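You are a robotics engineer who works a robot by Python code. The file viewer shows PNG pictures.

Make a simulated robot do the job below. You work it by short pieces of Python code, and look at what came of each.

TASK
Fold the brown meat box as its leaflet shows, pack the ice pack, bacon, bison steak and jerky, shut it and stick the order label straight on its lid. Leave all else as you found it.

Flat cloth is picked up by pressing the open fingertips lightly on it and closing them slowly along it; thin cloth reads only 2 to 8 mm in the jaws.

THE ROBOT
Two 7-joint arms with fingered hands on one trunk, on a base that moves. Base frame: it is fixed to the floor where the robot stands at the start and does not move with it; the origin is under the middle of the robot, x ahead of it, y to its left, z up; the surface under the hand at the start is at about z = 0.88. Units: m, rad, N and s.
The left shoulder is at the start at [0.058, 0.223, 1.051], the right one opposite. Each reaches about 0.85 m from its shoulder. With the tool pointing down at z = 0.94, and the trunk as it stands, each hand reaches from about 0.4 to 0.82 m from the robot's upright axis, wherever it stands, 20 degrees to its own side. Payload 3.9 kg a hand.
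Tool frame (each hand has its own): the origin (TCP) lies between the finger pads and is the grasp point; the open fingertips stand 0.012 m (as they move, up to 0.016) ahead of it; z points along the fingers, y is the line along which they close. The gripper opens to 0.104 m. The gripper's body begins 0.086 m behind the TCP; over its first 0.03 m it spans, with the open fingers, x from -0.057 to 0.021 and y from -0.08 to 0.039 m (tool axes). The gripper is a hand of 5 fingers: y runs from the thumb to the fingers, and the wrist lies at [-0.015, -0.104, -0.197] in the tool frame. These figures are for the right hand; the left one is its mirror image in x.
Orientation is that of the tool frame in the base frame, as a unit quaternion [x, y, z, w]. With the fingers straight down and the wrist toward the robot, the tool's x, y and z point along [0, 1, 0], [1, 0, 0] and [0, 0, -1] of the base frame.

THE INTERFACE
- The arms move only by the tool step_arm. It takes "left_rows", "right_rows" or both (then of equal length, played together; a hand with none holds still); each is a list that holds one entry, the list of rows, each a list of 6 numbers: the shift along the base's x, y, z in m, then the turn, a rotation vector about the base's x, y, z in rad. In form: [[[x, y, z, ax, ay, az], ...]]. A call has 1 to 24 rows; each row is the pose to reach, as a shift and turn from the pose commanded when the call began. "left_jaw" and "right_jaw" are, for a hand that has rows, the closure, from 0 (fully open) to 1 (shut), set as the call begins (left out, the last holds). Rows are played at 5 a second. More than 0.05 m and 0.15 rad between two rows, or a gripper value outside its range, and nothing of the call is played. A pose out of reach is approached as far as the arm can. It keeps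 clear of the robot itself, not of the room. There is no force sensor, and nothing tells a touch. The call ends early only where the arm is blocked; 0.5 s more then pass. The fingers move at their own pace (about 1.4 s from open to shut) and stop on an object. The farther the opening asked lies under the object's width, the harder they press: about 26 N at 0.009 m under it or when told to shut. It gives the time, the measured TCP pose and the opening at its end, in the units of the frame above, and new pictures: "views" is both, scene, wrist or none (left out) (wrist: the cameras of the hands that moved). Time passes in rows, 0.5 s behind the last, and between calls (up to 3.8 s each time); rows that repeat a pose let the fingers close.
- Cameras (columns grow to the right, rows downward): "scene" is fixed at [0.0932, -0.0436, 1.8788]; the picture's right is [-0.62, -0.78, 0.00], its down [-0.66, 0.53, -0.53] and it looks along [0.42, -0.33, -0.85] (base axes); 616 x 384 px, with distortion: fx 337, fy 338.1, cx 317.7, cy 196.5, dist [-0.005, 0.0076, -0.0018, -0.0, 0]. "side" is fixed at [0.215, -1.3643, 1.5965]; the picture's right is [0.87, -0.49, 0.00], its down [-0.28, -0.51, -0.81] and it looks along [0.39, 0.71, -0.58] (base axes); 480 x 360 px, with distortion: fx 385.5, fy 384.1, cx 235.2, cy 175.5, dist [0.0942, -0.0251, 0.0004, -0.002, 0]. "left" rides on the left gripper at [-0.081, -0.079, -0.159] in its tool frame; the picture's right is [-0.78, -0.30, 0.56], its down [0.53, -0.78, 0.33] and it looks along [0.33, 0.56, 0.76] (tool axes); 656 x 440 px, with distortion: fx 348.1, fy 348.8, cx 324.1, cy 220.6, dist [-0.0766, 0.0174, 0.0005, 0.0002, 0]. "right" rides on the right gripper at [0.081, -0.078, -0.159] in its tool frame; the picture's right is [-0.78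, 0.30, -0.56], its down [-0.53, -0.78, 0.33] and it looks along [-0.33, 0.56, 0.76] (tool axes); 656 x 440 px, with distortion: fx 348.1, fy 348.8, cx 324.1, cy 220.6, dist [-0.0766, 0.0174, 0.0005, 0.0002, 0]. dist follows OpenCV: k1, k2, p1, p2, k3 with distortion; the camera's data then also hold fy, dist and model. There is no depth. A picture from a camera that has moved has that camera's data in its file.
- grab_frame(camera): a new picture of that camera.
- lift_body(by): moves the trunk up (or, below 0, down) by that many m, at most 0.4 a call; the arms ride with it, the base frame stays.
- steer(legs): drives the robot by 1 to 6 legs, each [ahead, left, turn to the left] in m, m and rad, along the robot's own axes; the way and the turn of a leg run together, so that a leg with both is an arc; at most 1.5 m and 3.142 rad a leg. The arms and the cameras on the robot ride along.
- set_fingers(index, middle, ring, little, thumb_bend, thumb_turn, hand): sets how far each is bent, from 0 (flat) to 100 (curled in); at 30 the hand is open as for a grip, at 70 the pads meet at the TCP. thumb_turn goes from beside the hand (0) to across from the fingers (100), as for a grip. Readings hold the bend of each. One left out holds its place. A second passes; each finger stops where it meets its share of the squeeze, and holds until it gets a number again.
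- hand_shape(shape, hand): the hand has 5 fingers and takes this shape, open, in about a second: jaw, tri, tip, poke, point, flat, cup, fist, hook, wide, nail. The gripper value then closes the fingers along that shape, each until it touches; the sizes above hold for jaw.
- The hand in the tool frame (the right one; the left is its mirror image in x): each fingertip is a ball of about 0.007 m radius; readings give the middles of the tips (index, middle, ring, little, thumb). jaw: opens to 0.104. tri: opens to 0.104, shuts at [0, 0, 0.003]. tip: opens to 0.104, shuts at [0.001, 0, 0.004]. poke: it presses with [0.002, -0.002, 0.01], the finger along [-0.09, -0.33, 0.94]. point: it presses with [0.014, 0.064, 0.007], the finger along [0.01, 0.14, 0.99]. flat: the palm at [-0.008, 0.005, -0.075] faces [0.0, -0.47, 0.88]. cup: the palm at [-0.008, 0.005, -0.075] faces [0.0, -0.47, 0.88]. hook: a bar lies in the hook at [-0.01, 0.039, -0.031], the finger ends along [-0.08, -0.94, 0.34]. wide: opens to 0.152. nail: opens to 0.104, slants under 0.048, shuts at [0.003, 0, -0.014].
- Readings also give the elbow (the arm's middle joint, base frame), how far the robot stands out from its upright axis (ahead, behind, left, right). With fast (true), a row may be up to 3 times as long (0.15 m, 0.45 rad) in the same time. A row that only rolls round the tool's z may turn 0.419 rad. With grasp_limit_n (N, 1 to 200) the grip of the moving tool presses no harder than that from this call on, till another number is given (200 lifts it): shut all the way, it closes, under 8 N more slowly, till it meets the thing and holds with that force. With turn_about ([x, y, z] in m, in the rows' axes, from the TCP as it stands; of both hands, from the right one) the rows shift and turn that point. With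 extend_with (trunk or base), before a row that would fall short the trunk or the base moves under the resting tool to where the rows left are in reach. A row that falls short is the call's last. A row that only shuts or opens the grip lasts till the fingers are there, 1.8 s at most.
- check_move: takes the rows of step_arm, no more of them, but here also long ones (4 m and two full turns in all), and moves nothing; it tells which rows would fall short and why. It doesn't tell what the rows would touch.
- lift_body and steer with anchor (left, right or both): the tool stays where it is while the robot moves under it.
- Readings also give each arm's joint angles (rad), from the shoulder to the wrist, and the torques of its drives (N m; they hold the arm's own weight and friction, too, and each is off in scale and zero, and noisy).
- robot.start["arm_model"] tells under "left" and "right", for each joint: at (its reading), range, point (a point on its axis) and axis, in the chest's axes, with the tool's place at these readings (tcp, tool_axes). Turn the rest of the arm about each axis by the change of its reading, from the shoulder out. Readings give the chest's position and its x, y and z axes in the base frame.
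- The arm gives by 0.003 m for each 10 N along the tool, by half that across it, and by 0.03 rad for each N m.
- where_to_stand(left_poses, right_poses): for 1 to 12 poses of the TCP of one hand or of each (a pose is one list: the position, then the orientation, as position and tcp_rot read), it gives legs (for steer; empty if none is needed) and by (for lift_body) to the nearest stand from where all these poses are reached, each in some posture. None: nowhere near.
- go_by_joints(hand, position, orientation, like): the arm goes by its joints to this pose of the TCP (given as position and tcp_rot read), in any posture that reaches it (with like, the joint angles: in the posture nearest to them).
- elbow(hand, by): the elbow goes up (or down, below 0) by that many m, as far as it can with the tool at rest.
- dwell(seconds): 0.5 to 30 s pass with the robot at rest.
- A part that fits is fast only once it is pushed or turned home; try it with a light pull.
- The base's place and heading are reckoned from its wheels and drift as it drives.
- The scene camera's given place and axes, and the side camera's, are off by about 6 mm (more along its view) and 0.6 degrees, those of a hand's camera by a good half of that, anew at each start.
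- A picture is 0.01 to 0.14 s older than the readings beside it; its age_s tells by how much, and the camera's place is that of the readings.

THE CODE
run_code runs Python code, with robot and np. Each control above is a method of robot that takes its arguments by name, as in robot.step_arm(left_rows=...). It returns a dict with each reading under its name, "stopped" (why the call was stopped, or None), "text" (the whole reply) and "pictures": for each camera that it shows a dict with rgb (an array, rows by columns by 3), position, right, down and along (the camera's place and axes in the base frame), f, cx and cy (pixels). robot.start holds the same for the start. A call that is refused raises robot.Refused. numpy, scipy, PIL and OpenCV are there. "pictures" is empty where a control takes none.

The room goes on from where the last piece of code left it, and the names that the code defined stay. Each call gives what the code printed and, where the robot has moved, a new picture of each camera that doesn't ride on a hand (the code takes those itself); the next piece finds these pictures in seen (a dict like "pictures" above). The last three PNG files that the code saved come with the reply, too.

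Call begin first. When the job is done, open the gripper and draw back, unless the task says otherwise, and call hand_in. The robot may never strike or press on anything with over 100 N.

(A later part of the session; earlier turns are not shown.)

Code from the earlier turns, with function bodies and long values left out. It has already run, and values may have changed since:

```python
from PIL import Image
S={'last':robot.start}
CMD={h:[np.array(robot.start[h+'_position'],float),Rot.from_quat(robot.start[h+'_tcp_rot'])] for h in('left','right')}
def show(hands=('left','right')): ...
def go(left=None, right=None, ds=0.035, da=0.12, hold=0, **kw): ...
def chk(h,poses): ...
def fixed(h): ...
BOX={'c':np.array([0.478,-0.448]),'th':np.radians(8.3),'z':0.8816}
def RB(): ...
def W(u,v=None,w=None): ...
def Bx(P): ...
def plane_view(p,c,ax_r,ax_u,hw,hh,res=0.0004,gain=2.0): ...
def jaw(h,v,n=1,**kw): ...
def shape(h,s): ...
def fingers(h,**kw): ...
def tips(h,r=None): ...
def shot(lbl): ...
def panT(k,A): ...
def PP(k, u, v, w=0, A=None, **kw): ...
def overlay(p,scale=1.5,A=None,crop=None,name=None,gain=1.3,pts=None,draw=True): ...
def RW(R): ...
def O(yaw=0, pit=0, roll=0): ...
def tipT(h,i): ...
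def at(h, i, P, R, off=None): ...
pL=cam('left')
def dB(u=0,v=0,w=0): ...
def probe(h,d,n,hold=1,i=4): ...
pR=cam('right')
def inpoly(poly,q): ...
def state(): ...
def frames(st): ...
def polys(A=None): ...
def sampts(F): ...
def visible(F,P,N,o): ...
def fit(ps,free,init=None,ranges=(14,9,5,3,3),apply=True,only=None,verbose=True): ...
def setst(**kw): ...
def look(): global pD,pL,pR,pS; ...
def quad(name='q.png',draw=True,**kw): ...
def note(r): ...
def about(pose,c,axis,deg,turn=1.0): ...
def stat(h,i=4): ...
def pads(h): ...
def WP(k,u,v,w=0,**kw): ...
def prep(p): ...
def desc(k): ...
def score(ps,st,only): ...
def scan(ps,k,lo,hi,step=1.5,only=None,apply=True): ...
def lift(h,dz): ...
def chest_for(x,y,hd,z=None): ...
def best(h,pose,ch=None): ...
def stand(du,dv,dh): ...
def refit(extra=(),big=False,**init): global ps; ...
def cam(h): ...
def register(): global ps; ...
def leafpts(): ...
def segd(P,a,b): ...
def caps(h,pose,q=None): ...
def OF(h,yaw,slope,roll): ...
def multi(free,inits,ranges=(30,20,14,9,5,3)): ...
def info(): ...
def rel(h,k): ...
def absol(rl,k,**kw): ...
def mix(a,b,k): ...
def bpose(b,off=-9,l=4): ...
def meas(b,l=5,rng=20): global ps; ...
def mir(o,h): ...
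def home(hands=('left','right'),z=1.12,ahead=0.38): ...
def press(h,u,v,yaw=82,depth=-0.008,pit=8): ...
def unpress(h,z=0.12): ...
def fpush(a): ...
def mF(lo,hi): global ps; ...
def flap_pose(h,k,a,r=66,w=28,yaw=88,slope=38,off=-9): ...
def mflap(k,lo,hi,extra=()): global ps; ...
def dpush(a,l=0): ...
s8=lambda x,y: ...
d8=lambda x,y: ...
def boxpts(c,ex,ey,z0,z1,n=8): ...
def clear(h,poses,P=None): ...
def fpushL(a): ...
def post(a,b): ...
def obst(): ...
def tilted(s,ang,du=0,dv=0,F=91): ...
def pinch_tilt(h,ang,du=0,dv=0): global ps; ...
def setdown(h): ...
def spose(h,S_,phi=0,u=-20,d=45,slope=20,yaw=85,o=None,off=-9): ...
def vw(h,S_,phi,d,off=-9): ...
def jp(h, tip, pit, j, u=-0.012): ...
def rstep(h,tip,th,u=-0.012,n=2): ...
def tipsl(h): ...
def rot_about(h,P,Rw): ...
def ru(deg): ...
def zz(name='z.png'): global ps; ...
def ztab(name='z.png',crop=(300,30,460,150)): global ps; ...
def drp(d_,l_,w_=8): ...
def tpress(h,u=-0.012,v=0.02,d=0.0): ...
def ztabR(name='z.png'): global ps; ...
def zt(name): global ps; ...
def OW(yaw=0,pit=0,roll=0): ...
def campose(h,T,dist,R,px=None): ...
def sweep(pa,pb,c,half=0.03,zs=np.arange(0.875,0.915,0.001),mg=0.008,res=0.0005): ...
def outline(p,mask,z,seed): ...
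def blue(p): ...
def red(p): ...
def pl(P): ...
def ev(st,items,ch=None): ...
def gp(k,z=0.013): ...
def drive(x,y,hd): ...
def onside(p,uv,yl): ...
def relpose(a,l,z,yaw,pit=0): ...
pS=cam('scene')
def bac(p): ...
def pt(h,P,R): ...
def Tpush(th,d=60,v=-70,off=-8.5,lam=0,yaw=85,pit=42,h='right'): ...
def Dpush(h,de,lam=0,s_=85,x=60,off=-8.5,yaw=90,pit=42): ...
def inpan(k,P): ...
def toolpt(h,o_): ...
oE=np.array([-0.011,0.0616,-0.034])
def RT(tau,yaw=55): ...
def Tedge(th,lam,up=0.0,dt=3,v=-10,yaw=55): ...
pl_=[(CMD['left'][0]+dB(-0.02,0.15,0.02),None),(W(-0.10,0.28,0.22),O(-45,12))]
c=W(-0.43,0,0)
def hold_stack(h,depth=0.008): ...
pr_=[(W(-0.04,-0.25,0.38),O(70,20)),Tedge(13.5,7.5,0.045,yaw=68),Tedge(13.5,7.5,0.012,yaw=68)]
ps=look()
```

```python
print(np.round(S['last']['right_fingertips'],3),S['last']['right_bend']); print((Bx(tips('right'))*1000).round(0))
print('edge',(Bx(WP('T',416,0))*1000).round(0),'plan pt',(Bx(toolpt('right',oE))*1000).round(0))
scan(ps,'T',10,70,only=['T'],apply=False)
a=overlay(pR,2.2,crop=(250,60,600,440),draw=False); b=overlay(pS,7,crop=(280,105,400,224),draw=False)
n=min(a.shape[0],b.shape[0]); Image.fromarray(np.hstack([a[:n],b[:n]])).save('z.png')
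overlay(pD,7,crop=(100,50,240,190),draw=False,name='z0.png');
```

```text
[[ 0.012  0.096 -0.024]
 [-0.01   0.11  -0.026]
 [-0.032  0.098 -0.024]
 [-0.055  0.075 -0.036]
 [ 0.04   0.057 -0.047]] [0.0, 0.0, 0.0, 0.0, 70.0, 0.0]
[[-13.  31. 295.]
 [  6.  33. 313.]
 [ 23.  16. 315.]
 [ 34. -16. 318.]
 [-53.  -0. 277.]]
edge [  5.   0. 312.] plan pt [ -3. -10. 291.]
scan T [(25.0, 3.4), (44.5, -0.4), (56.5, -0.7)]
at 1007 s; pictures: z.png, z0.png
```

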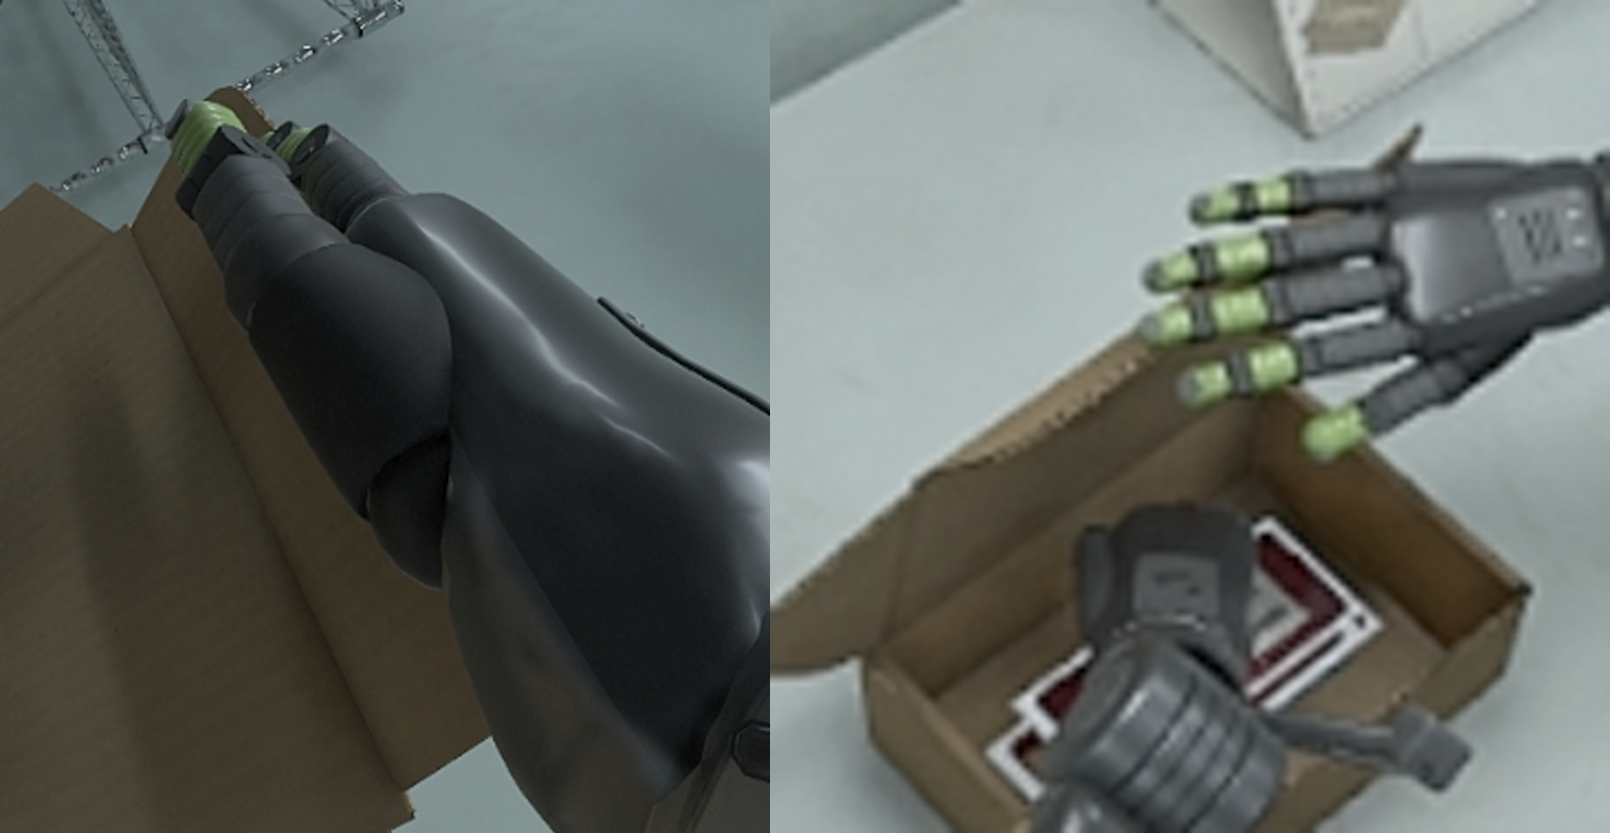

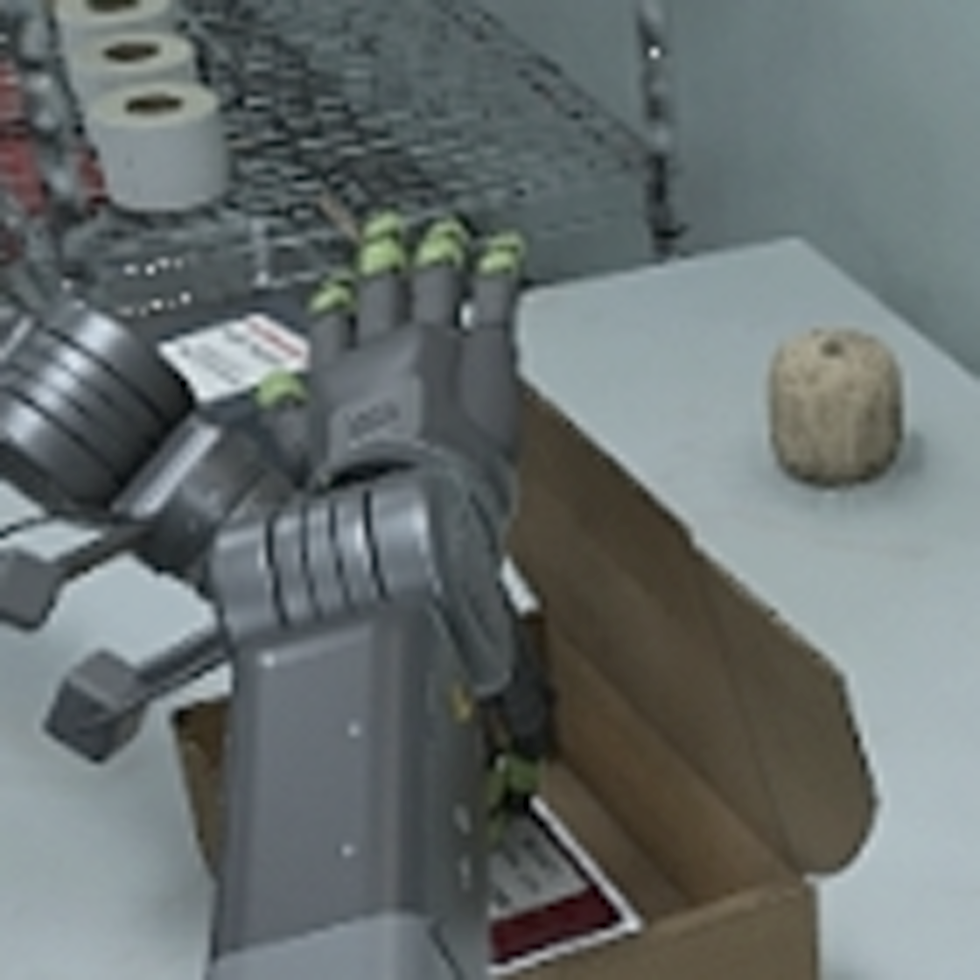

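```python
go(right=[Tedge(a,l_,0.0,yaw=68) for a,l_ in[(65,4.5),(75,4),(85,3.5)]],ds=0.008,da=0.05,hold=1); stat('right',1); stat('left',1)
ps=look(); multi(['x','y','th','lid','T'],[dict(lid=5,T=75),dict(lid=10,T=60),dict(lid=0,T=80),dict(lid=20,T=45),dict(lid=30,T=30)],ranges=(20,14,9,5,3)); fit(ps,['x','y','th','lid','T','B'],ranges=(5,3)); quad()
```

```text
r err [-0.2  0.8  1.4] tip [  6.7  32.6 267.3] tq [8.99, 2.95, 4.6, 1.48, 0.06, 0.18, 0.1]
l err [1.4 0.5 6. ] tip [10.4  5.8 65.7] tq [6.98, 2.12, 2.58, 0.57, 0.05, -0.3, -0.11]
fit n 815 med 0.27 x=495.3(0.1) y=-440.7(0.2) th=3.6(0.1) lid=7.0(0.6) T=74.2(0.4) B=90.7(0.4)
at 1009 s; pictures: scene, side, q.png
```

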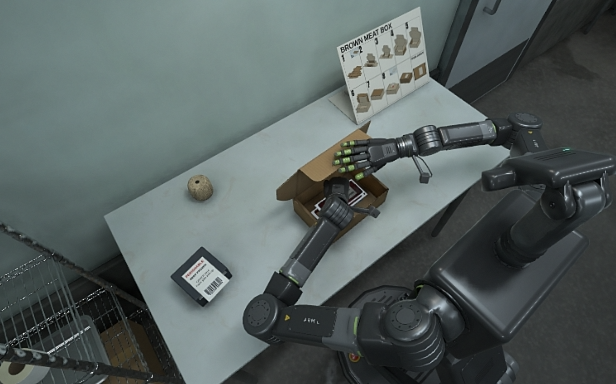

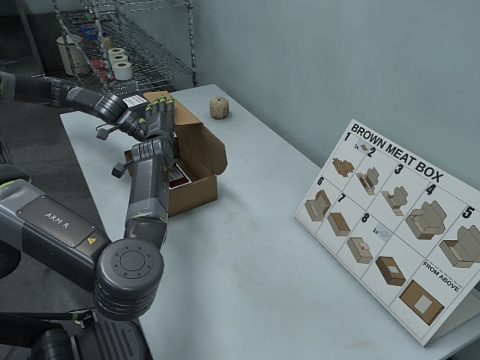

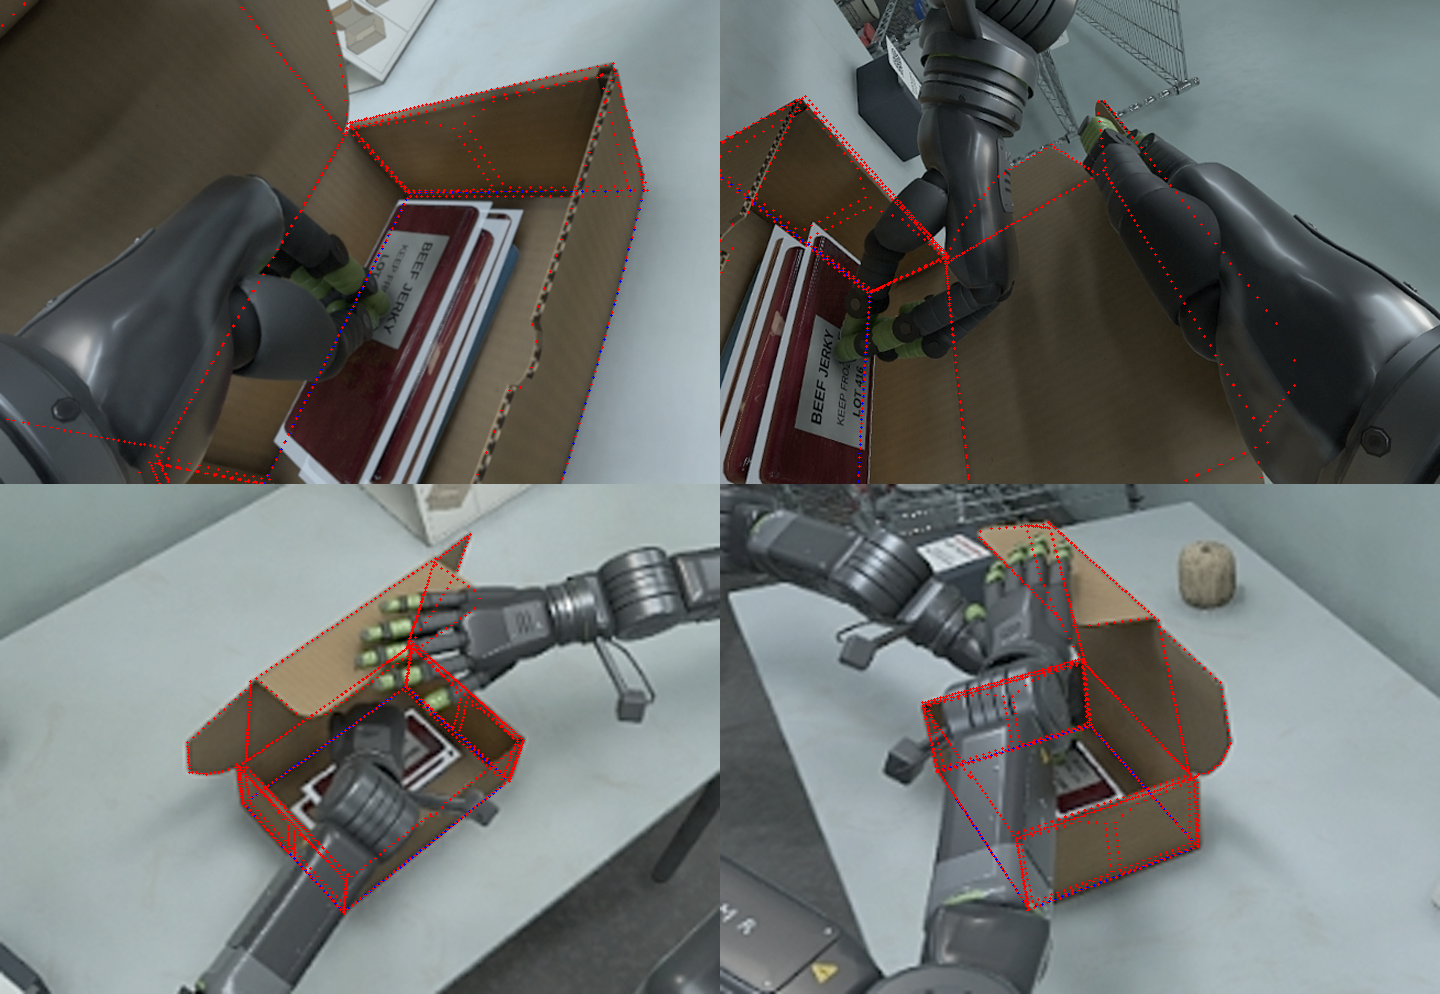

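```python
go(right=[Tedge(a,l_,0.0,yaw=68) for a,l_ in[(95,1),(104,-2)]],ds=0.008,da=0.05,hold=1); stat('right',1); stat('left',1)
ps=look(); multi(['lid','T'],[dict(lid=2,T=95),dict(lid=5,T=90),dict(lid=-2,T=100)],ranges=(20,14,9,5,3)); fit(ps,['x','y','th','lid','T','B'],ranges=(5,3)); quad('q1.png')
go(right=[Tedge(90,1,0.0,yaw=68),Tedge(70,4,0.005,yaw=68),Tedge(50,5,0.03,yaw=68)],ds=0.012,da=0.08,hold=1)
go(right=(W(-0.04,-0.28,0.33),O(70,20)),ds=0.03,hold=1)
shape('right','point')
ps=look(); multi(['lid','T'],[dict(lid=5,T=60),dict(lid=8,T=50),dict(lid=2,T=70)],ranges=(20,14,9,5,3)); fit(ps,['x','y','th','lid','T','B','DR','DL'],ranges=(5,3)); quad()
```

```text
r err [ 1.5 -0.2  1.2] tip [ 24.3  34.1 254. ] tq [9.19, 4.03, 5.4, 1.7, 0.09, 0.63, 0.09]
l err [1.5 0.5 6. ] tip [10.3  6.  65.7] tq [7.29, 2.29, 2.19, 0.66, -0.02, -0.4, -0.11]
fit n 823 med 0.21 x=495.2(0.1) y=-440.6(0.2) th=3.6(0.1) lid=0.6(0.6) T=94.6(0.3) B=90.3(0.4)
fit n 1076 med 0.24 x=495.7(0.1) y=-441.4(0.2) th=3.7(0.1) lid=5.9(0.4) T=61.6(0.4) B=89.9(0.3) DR=-9.2(0.6) DL=1.6(0.6)
at 1017 s; pictures: scene, side, q1.png, q.png
```

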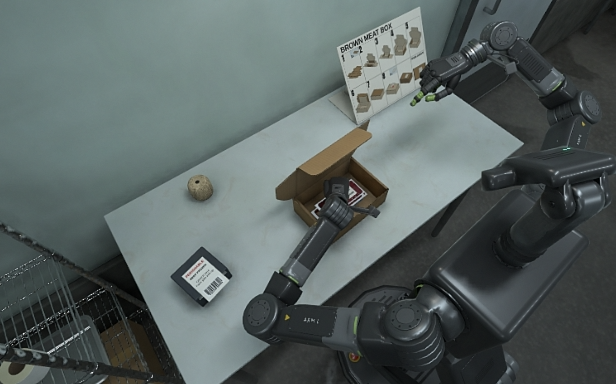

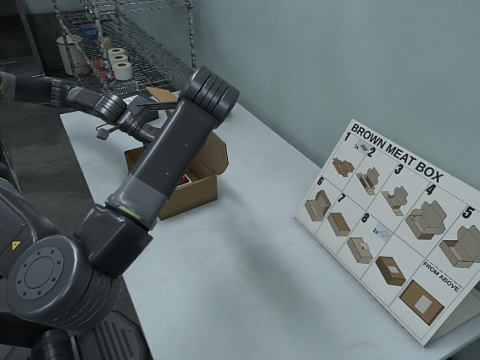

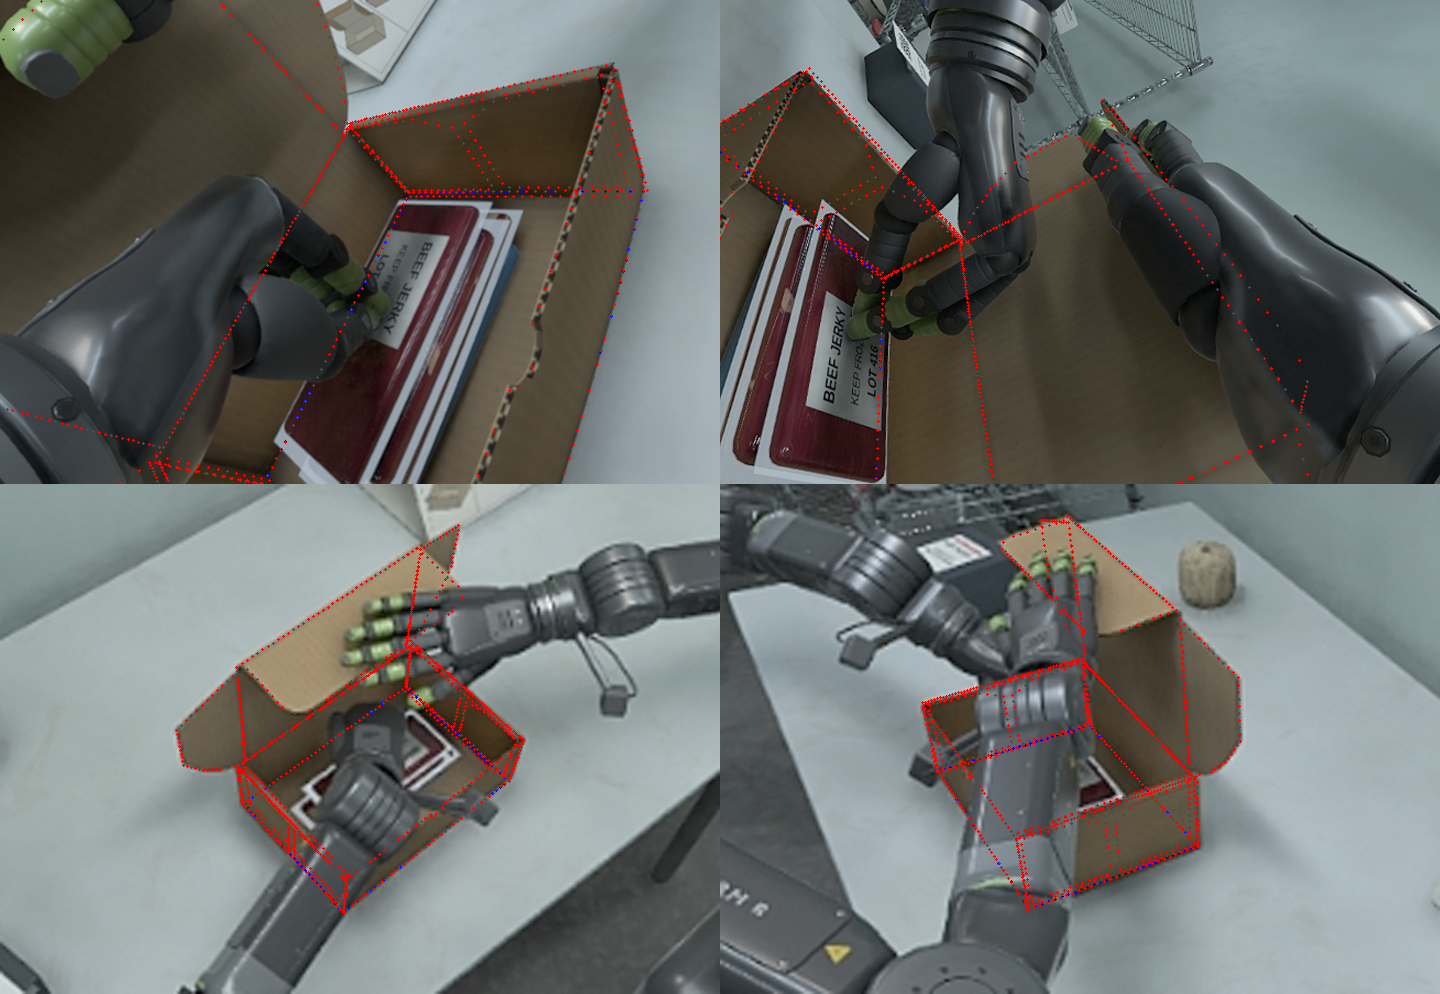

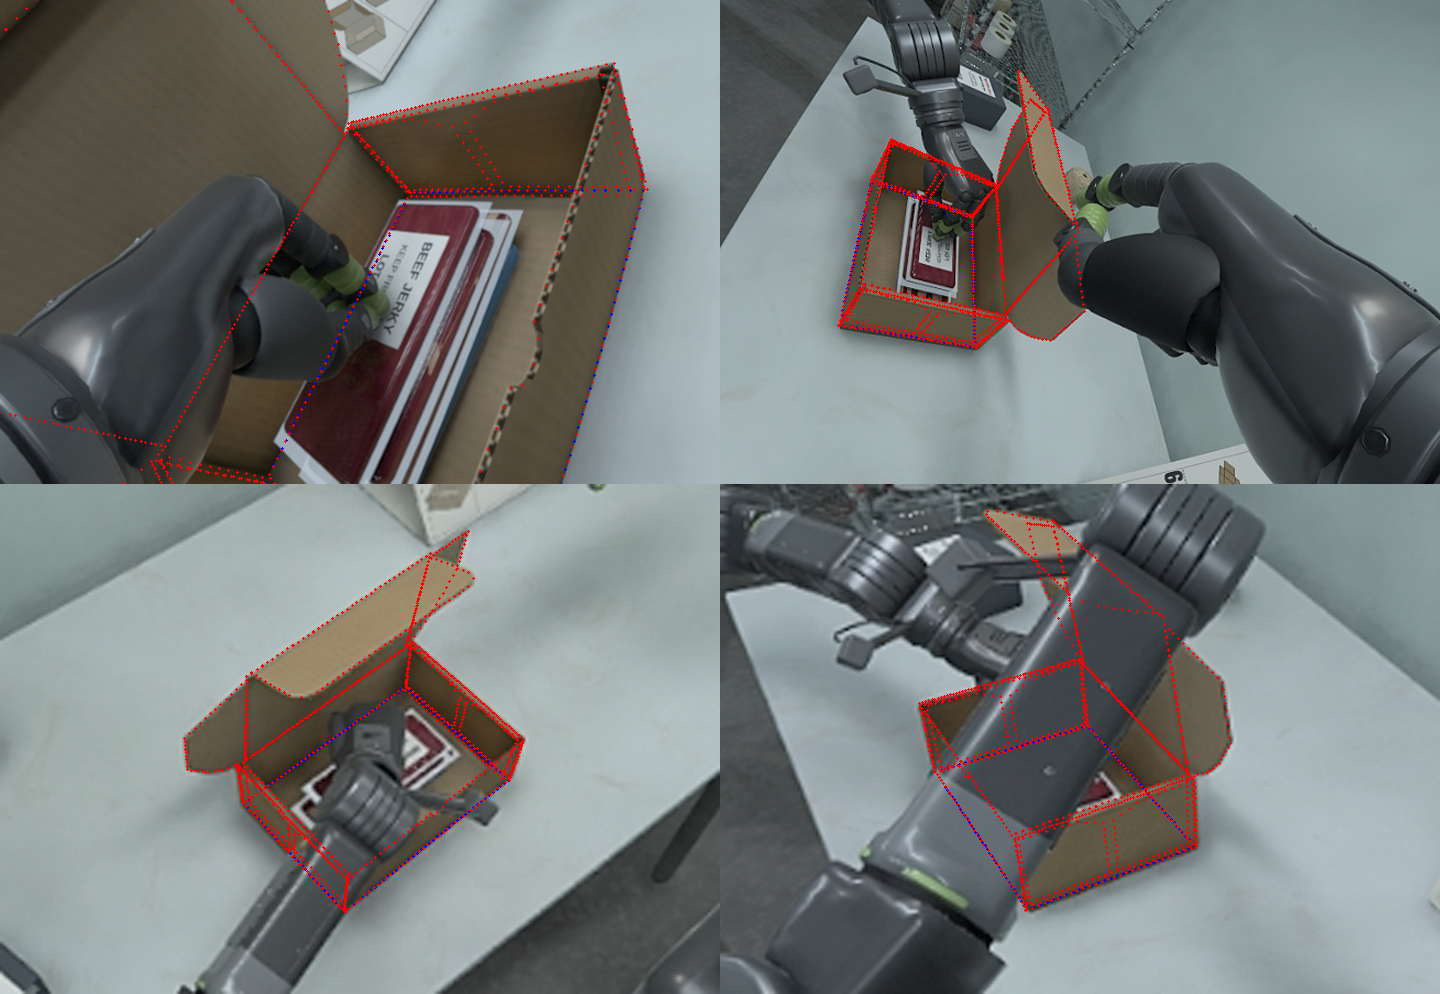

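```python
h='right'
def Dp(h,de,lam=5,x=59,off=-8.5,s_=72): return Dpush(h,de,lam,s_=s_,x=x,off=off,yaw=88-max(0,de)*0.1,pit=40)
pr_=[pt(h,W(0.06,-0.25,0.2),O(80,35)),pt(h,W(0.118,-0.22,0.16),O(88,40)),Dp(h,-9,off=-24)]
clear(h,pr_+[Dp(h,a) for a in(0,50,95)]); print(chk(h,pr_+[Dp(h,a) for a in(0,50,95)])[:200])
r=go(right=pr_,ds=0.025,da=0.1,hold=1); stat(h,0); print(np.round(r['right_fingertips'],3))
if not r['bad']:
    go(right=[Dp(h,a) for a in(-9,5,20,35,50)],ds=0.008,hold=1); stat(h,0)
    ps=look(); multi(['lid','DR'],[dict(lid=8,DR=45),dict(lid=14,DR=35),dict(lid=20,DR=25)],ranges=(20,14,9,5,3)); fit(ps,['x','y','th','lid','DR','B'],ranges=(5,3)); quad()
```

```text
ikerr 0.0000 marg 0.33 clear palmL 0.206 low 0.196
ikerr 0.0017 marg 0.09 clear fore 0.115 low 0.141
ikerr 0.0001 marg 0.38 clear fore 0.118 low 0.139
ikerr 0.0002 marg 0.36 clear fore 0.139 low 0.137
ikerr 0.0000 marg 0.31 clear palmL 0.199 low 0.132
ikerr 0.0001 marg 0.33 clear wrist 0.229 low 0.131
every row is in reach
right fingertips at the last pose, as now bent (base frame): [[0.526, -0.56, 1.032], [0.537, -0.651, 1.029], [0.552, -0.659, 1.031], [0.563, -0.662, 1.033], [0.516, -0.599, 1.032
r err [ 1.6  1.1 -0.3] tip [ 114.9 -170.   158.7] tq [15.99, 3.16, 4.27, 3.46, 1.2, -0.12, 0.05]
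[[ 0.014  0.063  0.   ]
 [-0.009 -0.007 -0.057]
 [-0.025 -0.01  -0.063]
 [-0.036 -0.01  -0.066]
 [ 0.018  0.031 -0.026]]
r err [ 1.7 -1.6 -1.6] tip [  43.6 -162.9  149.7] tq [11.54, 4.07, 5.77, 5.15, 1.3, -0.8, 0.05]
fit n 1065 med 0.31 x=494.8(0.1) y=-441.9(0.3) th=3.7(0.1) lid=18.3(0.4) DR=32.0(0.3) B=90.2(0.3)
at 1024 s; pictures: scene, side, q.png
```

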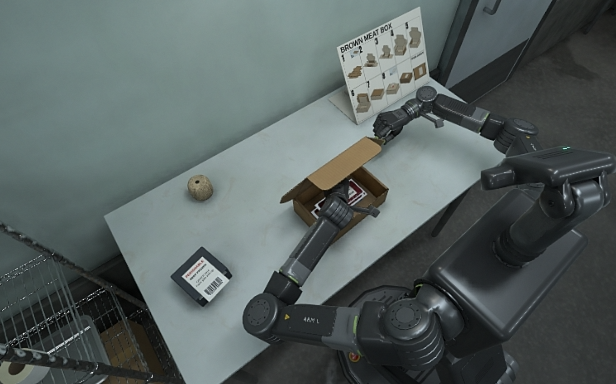

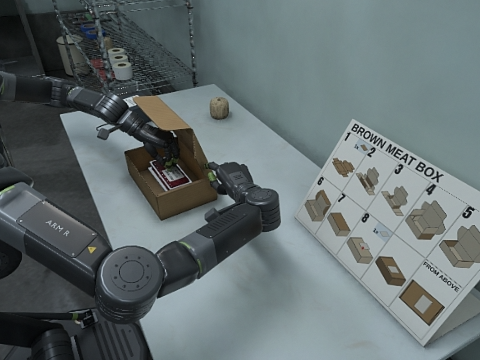

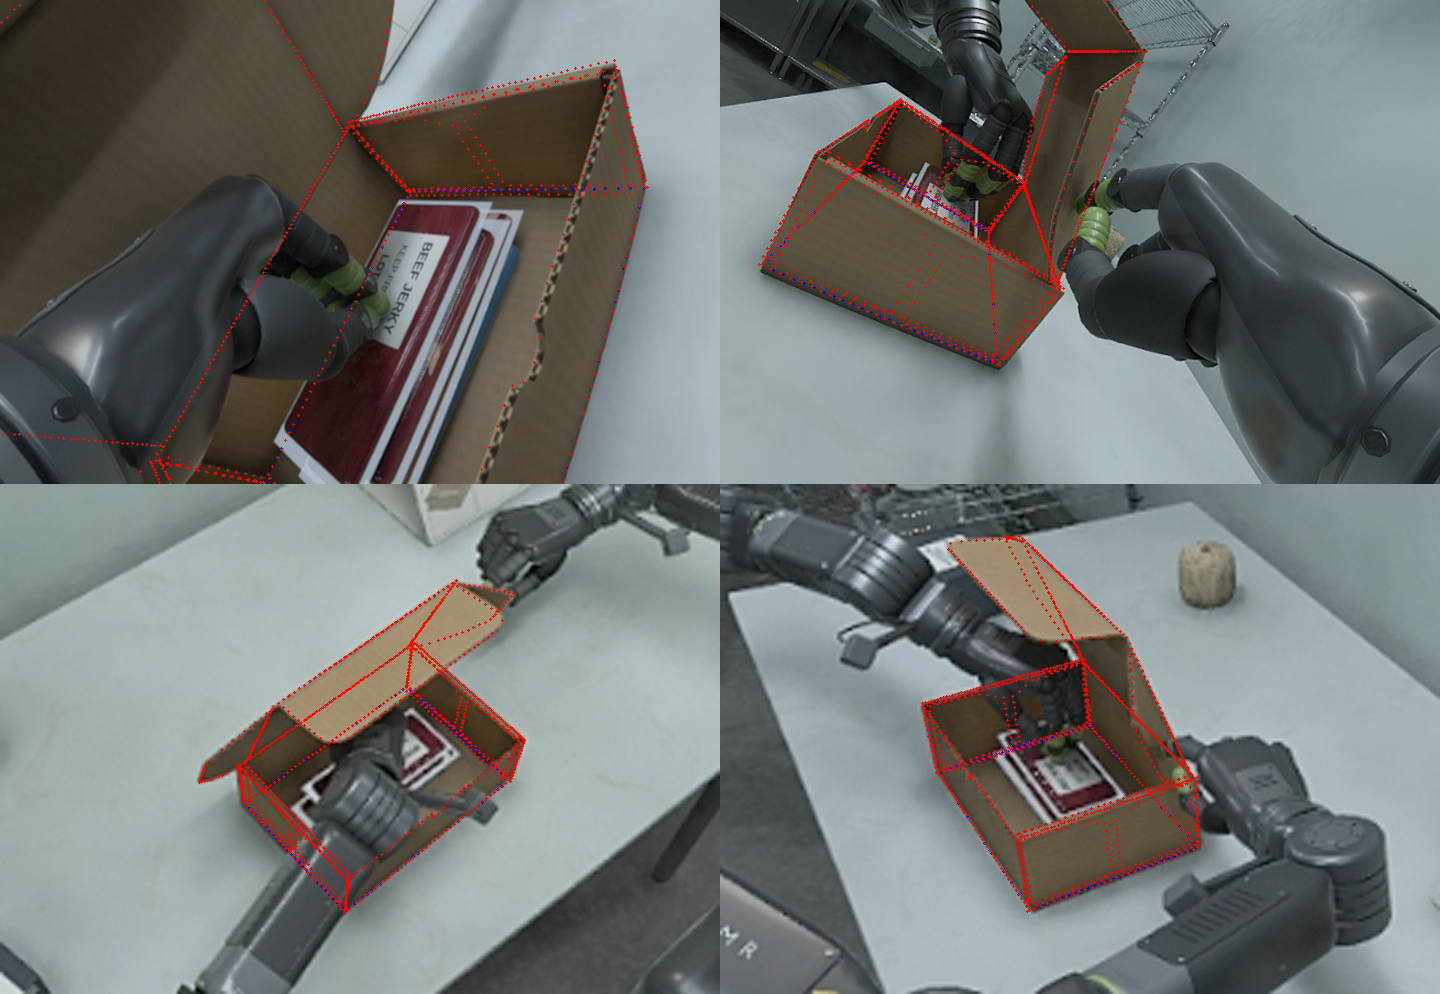

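```python
go(right=[Dp(h,a,lam=l_,x=x_) for a,l_,x_ in[(62,5,58),(75,4,57),(85,3,56)]],ds=0.006,hold=1); stat(h,0); stat('left',1)
ps=look(); multi(['lid','DR'],[dict(lid=8,DR=82),dict(lid=14,DR=80),dict(lid=20,DR=75)],ranges=(20,14,9,5,3)); fit(ps,['x','y','th','lid','DR','B','SR'],ranges=(5,3)); quad()
overlay(pL,4,crop=(230,0,430,170),draw=False,name='z.png');
```

```text
r err [ 0.7 -2.1  0.5] tip [  28.6 -132.8  154.2] tq [11.24, 5.33, 6.37, 4.37, 1.11, -0.24, 0.05]
l err [ 0.9 -0.7  5.6] tip [10.2  6.1 65.3] tq [6.64, 2.39, 2.81, 0.57, -0.01, -0.64, -0.16]
fit n 960 med 0.35 x=493.6(0.2) y=-439.6(0.3) th=2.6(0.1) lid=13.7(0.5) DR=84.5(0.9) B=90.9(0.3) SR=90.4(0.3)
at 1026 s; pictures: scene, side, q.png, z.png
```

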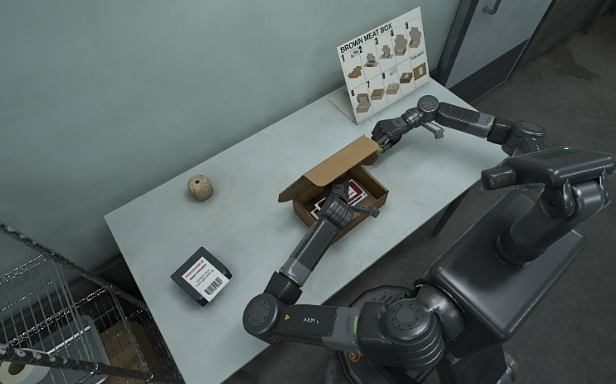

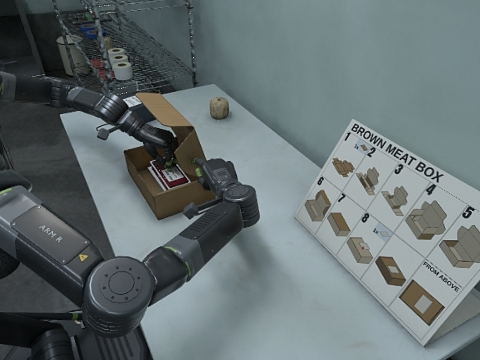

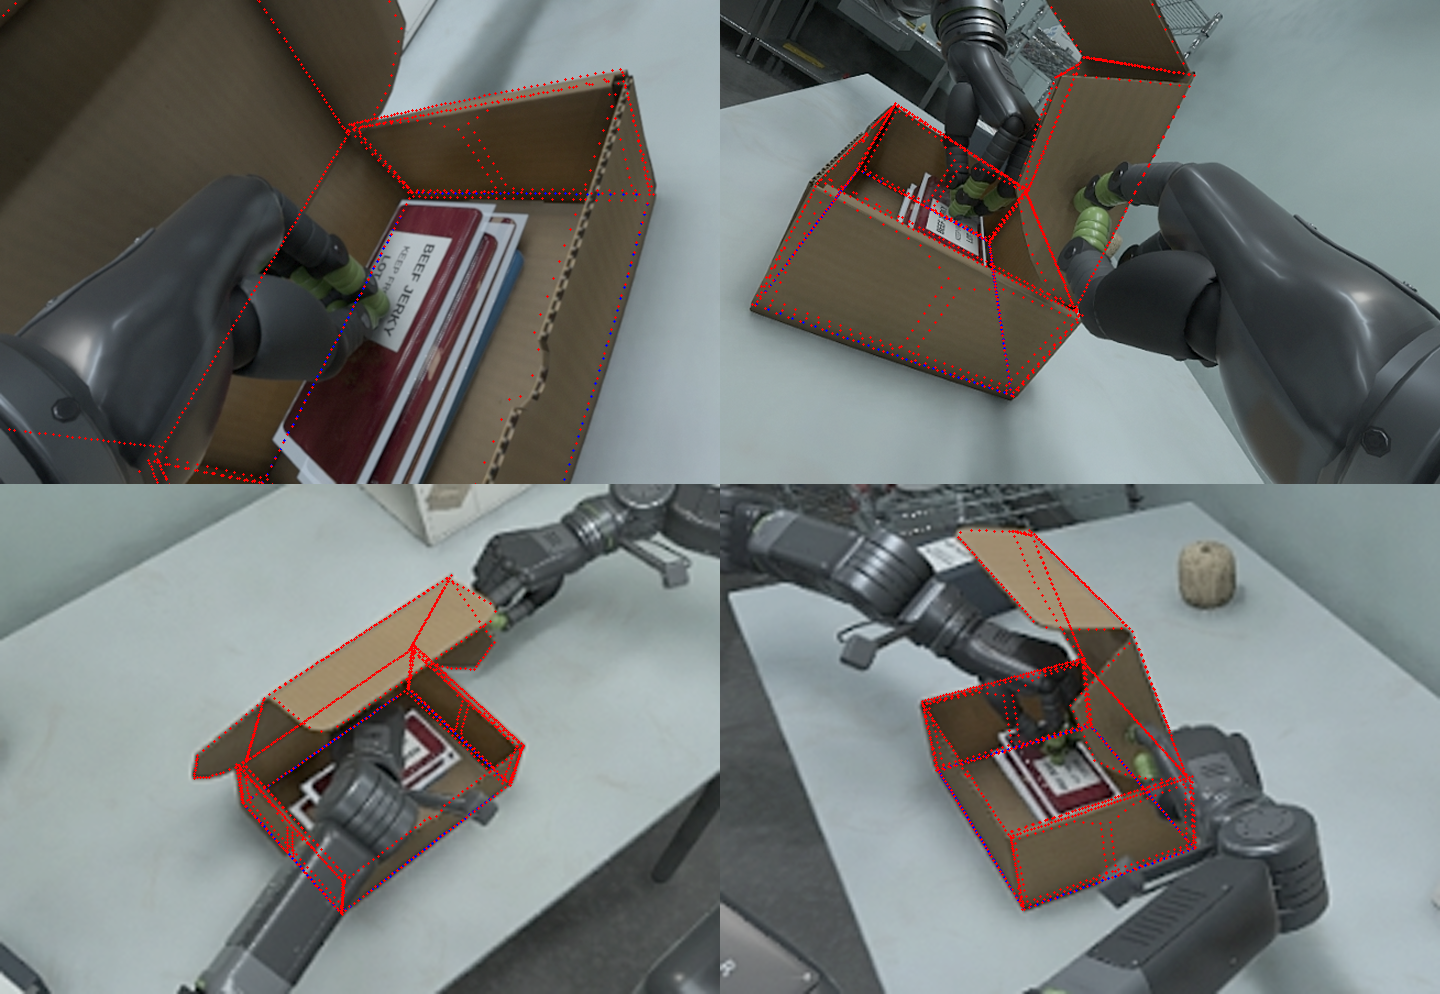

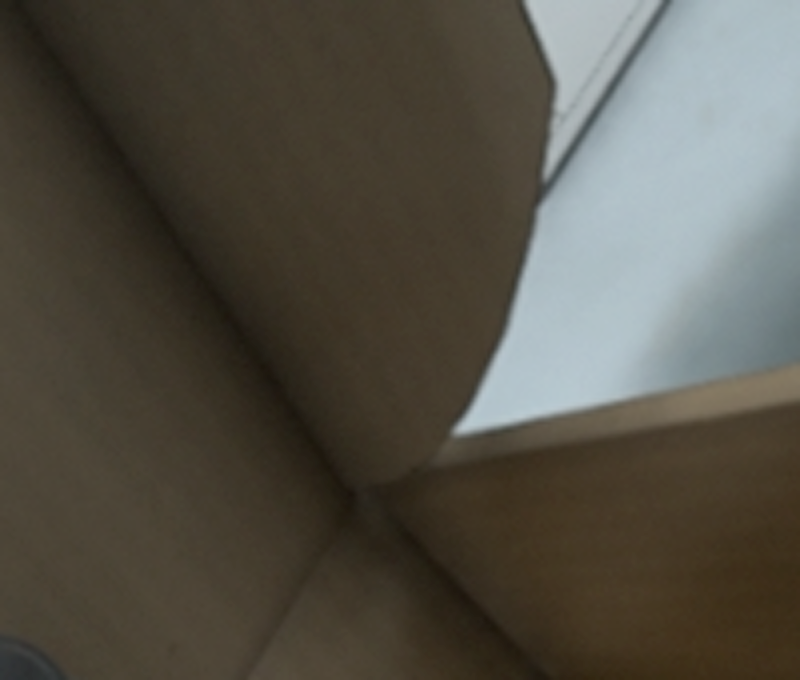

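```python
go(right=Dp(h,94,lam=3,x=56),ds=0.005,hold=1); stat(h,0)
ps=look(); fit(ps,['x','y','th','lid','DR'],init=dict(DR=93),ranges=(14,9,5,3))
go(right=[(CMD[h][0]+dB(0.003,-0.03,0),None),(CMD[h][0]+dB(-0.02,-0.10,0.03),None)],ds=0.01,hold=1)
go(left=(CMD['left'][0]+[0,0,0.02],None),ds=0.005)
go(left=[(W(-0.03,0.03,0.135),O(-45,15)),(W(-0.08,0.24,0.19),O(-55,15))],right=(W(-0.08,-0.27,0.19),O(55,15)),ds=0.025)
shape('left','point'); shape('right','jaw'); jaw('right',1.0,n=4)
ps=look(); multi(['x','y','th','lid','DR'],[dict(lid=8,DR=60),dict(lid=12,DR=55),dict(lid=5,DR=70)],ranges=(20,14,9,5,3)); fit(ps,['x','y','th','lid','DR','B','T','DL','F'],ranges=(5,3)); quad(); show()
```

```text
r err [ 1.2 -1.7  0.5] tip [  25.3 -123.3  152.8] tq [10.15, 5.5, 6.54, 4.05, 1.04, -0.2, 0.02]
fit n 975 med 0.36 x=490.8(0.1) y=-437.9(0.2) th=2.3(0.1) lid=12.9(0.1) DR=94.6(0.4)
fit n 1421 med 0.32 x=493.1(0.1) y=-439.6(0.2) th=2.5(0.1) lid=8.6(0.4) DR=52.2(0.3) B=91.2(0.3) T=61.0(0.4) DL=1.5(0.7) F=88.6(0.2)
left pos [ 0.4018 -0.2015  1.072 ] err [ 0.0005 -0.0003  0.0004] rerr [-0.0005 -0.0007  0.0007] open 0.0 q [ 1.056  1.574 -0.998  2.243  1.957 -0.754 -0.456] elb [0.064, 0.0889, 1.2247]
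right pos [ 0.422  -0.7104  1.0711] err [ 0.0005  0.0004 -0.0005] rerr [ 0.0041 -0.0059  0.0002] open 0.0 q [ 0.717  1.693 -0.717  2.248  2.084 -0.674 -0.579] elb [0.0994, -1.0135, 1.252]
t 1043.9 base [0.0591, -0.4629, 0.058] chest [0.0346, -0.4669, 1.2238]
at 1044 s; pictures: scene, side, q.png
```

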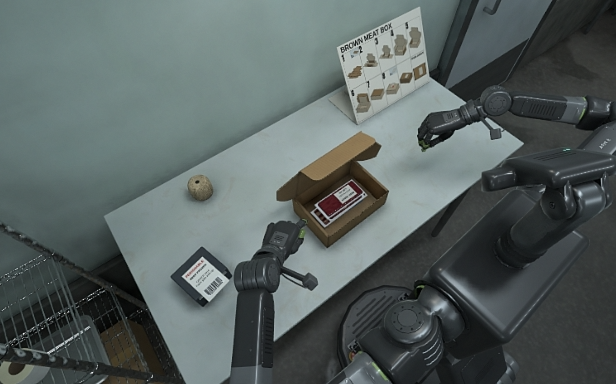

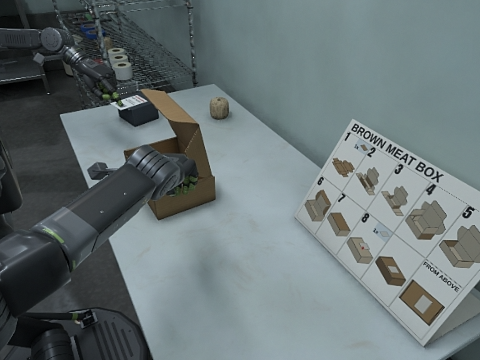

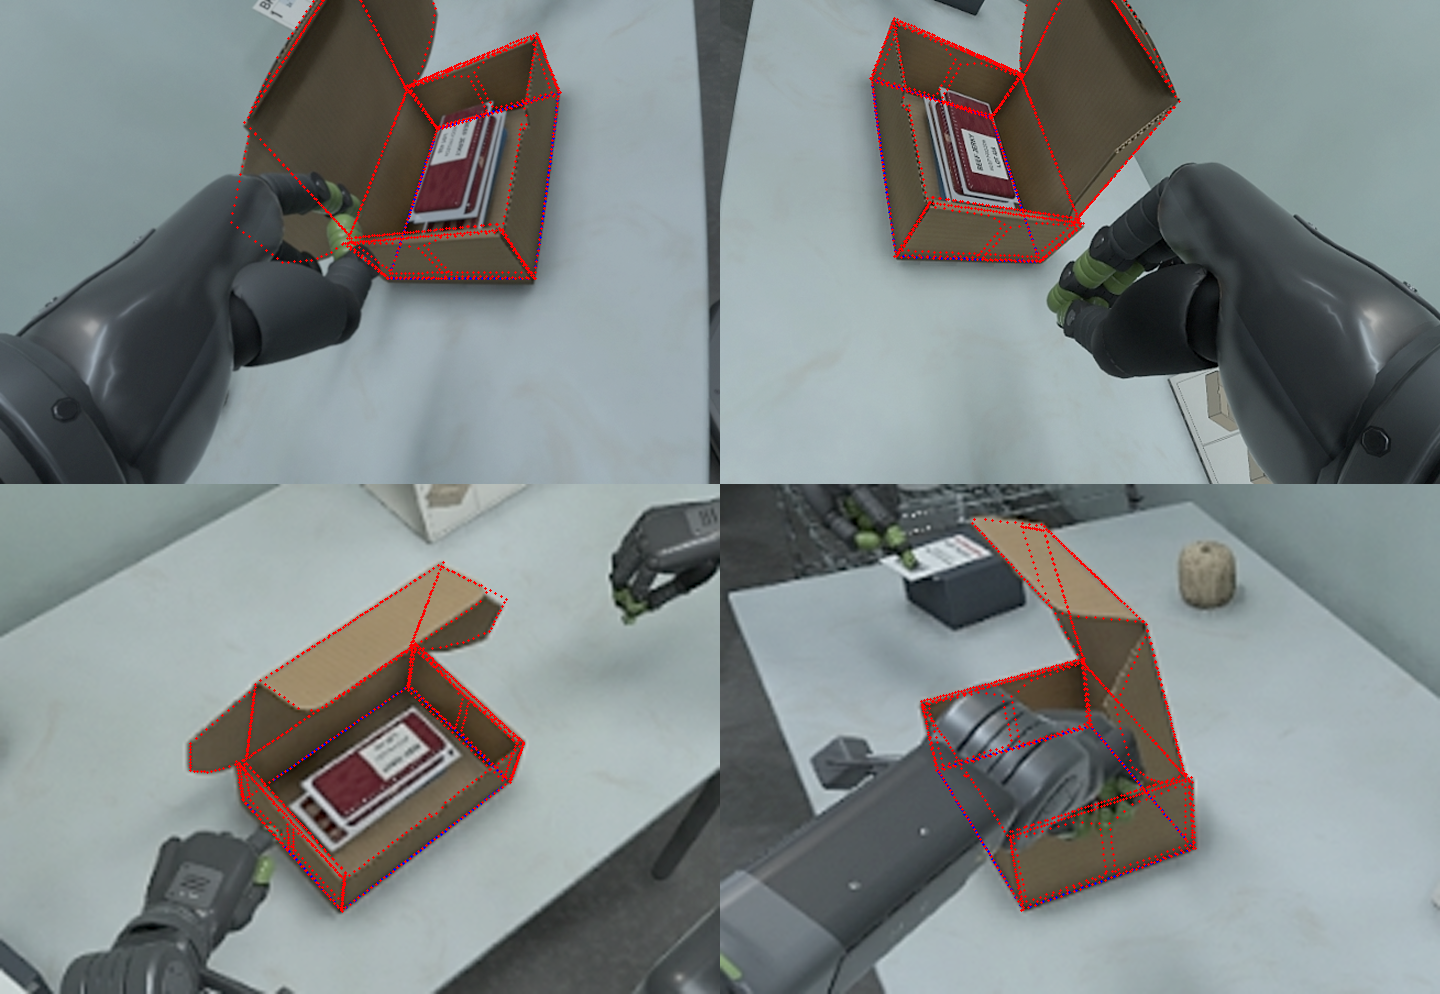

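```python
clear('right',[(W(-0.005,0.0,w_),O(45,15)) for w_ in(0.12,0.06)])
hold_stack('right',0.006)
h='left'
pl_=[pt(h,W(-0.02,0.25,0.2),O(-68,25)),pt(h,W(0.06,0.25,0.19),O(-80,35)),pt(h,W(0.106,0.22,0.16),O(-88,40)),Dp(h,1.5,lam=8.6,off=-22)]
clear(h,pl_+[Dp(h,a) for a in(10,50,95)]); print(chk(h,pl_+[Dp(h,a) for a in(10,50,95)])[:200])
```

```text
ikerr 0.0000 marg 0.38 clear palmL 0.371 low 0.097
ikerr 0.0000 marg 0.44 clear palmL 0.351 low 0.073
r err [0.6 0.9 6.8] tip [ 7.5 -4.4 66. ] tq [6.18, 2.34, 1.12, 0.96, 0.15, -0.58, -0.1]
ikerr 0.0000 marg 0.37 clear wrist 0.154 low 0.223
ikerr 0.0001 marg 0.31 clear wrist 0.114 low 0.186
ikerr 0.0000 marg 0.30 clear fore 0.075 low 0.141
ikerr 0.0000 marg 0.33 clear fore 0.072 low 0.139
ikerr 0.0000 marg 0.31 clear fore 0.069 low 0.135
ikerr 0.0000 marg 0.28 clear fore 0.063 low 0.131
ikerr 0.0001 marg 0.30 clear fore 0.069 low 0.129
every row is in reach
left fingertips at the last pose, as now bent (base frame): [[0.506, -0.318, 1.032], [0.507, -0.224, 1.031], [0.521, -0.216, 1.032], [0.532, -0.211, 1.037], [0.492, -0.279, 1.032
at 1050 s; pictures: scene, side
```

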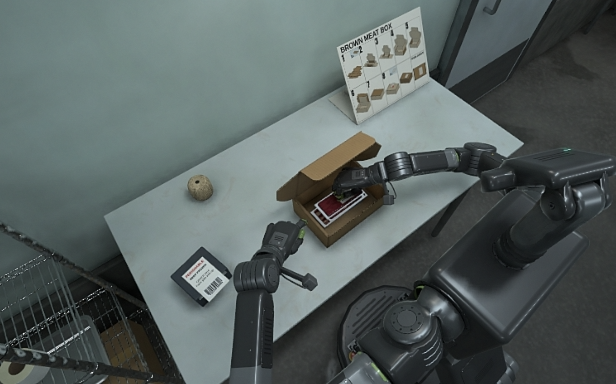

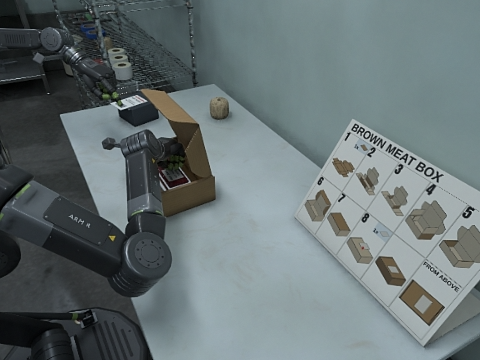

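```python
r=go(left=pl_,ds=0.025,da=0.1,hold=1); stat(h,0); print(r['left_elbow'],r['right_elbow'],np.round(r['left_fingertips'][0],3))
refit(['lid','DL'])
if not r['bad']:
    go(left=[Dp(h,a,lam=l_) for a,l_ in[(1.5,8.6),(15,8),(30,7),(45,6),(55,5)]],ds=0.008,hold=1); stat(h,0); stat('right',1)
    ps=look(); multi(['lid','DL'],[dict(lid=10,DL=45),dict(lid=18,DL=35),dict(lid=24,DL=25)],ranges=(20,14,9,5,3)); fit(ps,['x','y','th','lid','DL','DR','B'],ranges=(9,5,3)); quad(); print(S['last']['left_elbow'])
```

```text
l err [0.9 0.2 0.1] tip [ 92.8 175.9 158.9] tq [11.74, 4.06, 4.36, 1.69, 0.87, 0.13, 0.0]
[0.2831, -0.0257, 1.1127] [0.3098, -0.8423, 1.0348] [-0.015  0.064  0.   ]
fit n 1044 med 0.39 x=492.0(0.1) y=-438.3(0.2) th=2.4(0.1) lid=8.3(0.1) DL=-1.1(0.3)
l err [0.8 2.  0.1] tip [ 34.  161.3 150.3] tq [9.75, 4.26, 5.07, 2.36, 1.1, -0.72, -0.07]
r err [1.3 0.1 7. ] tip [ 9.3 -6.6 66.2] tq [6.54, 3.11, 1.72, 1.32, 0.13, -0.62, -0.11]
fit n 991 med 0.35 x=491.9(0.1) y=-437.7(0.2) th=2.4(0.1) lid=14.7(0.4) DL=45.7(0.4) DR=56.7(1.4) B=90.8(0.3)
[0.2058, 0.0237, 1.0979]
at 1056 s; pictures: scene, side, q.png
```

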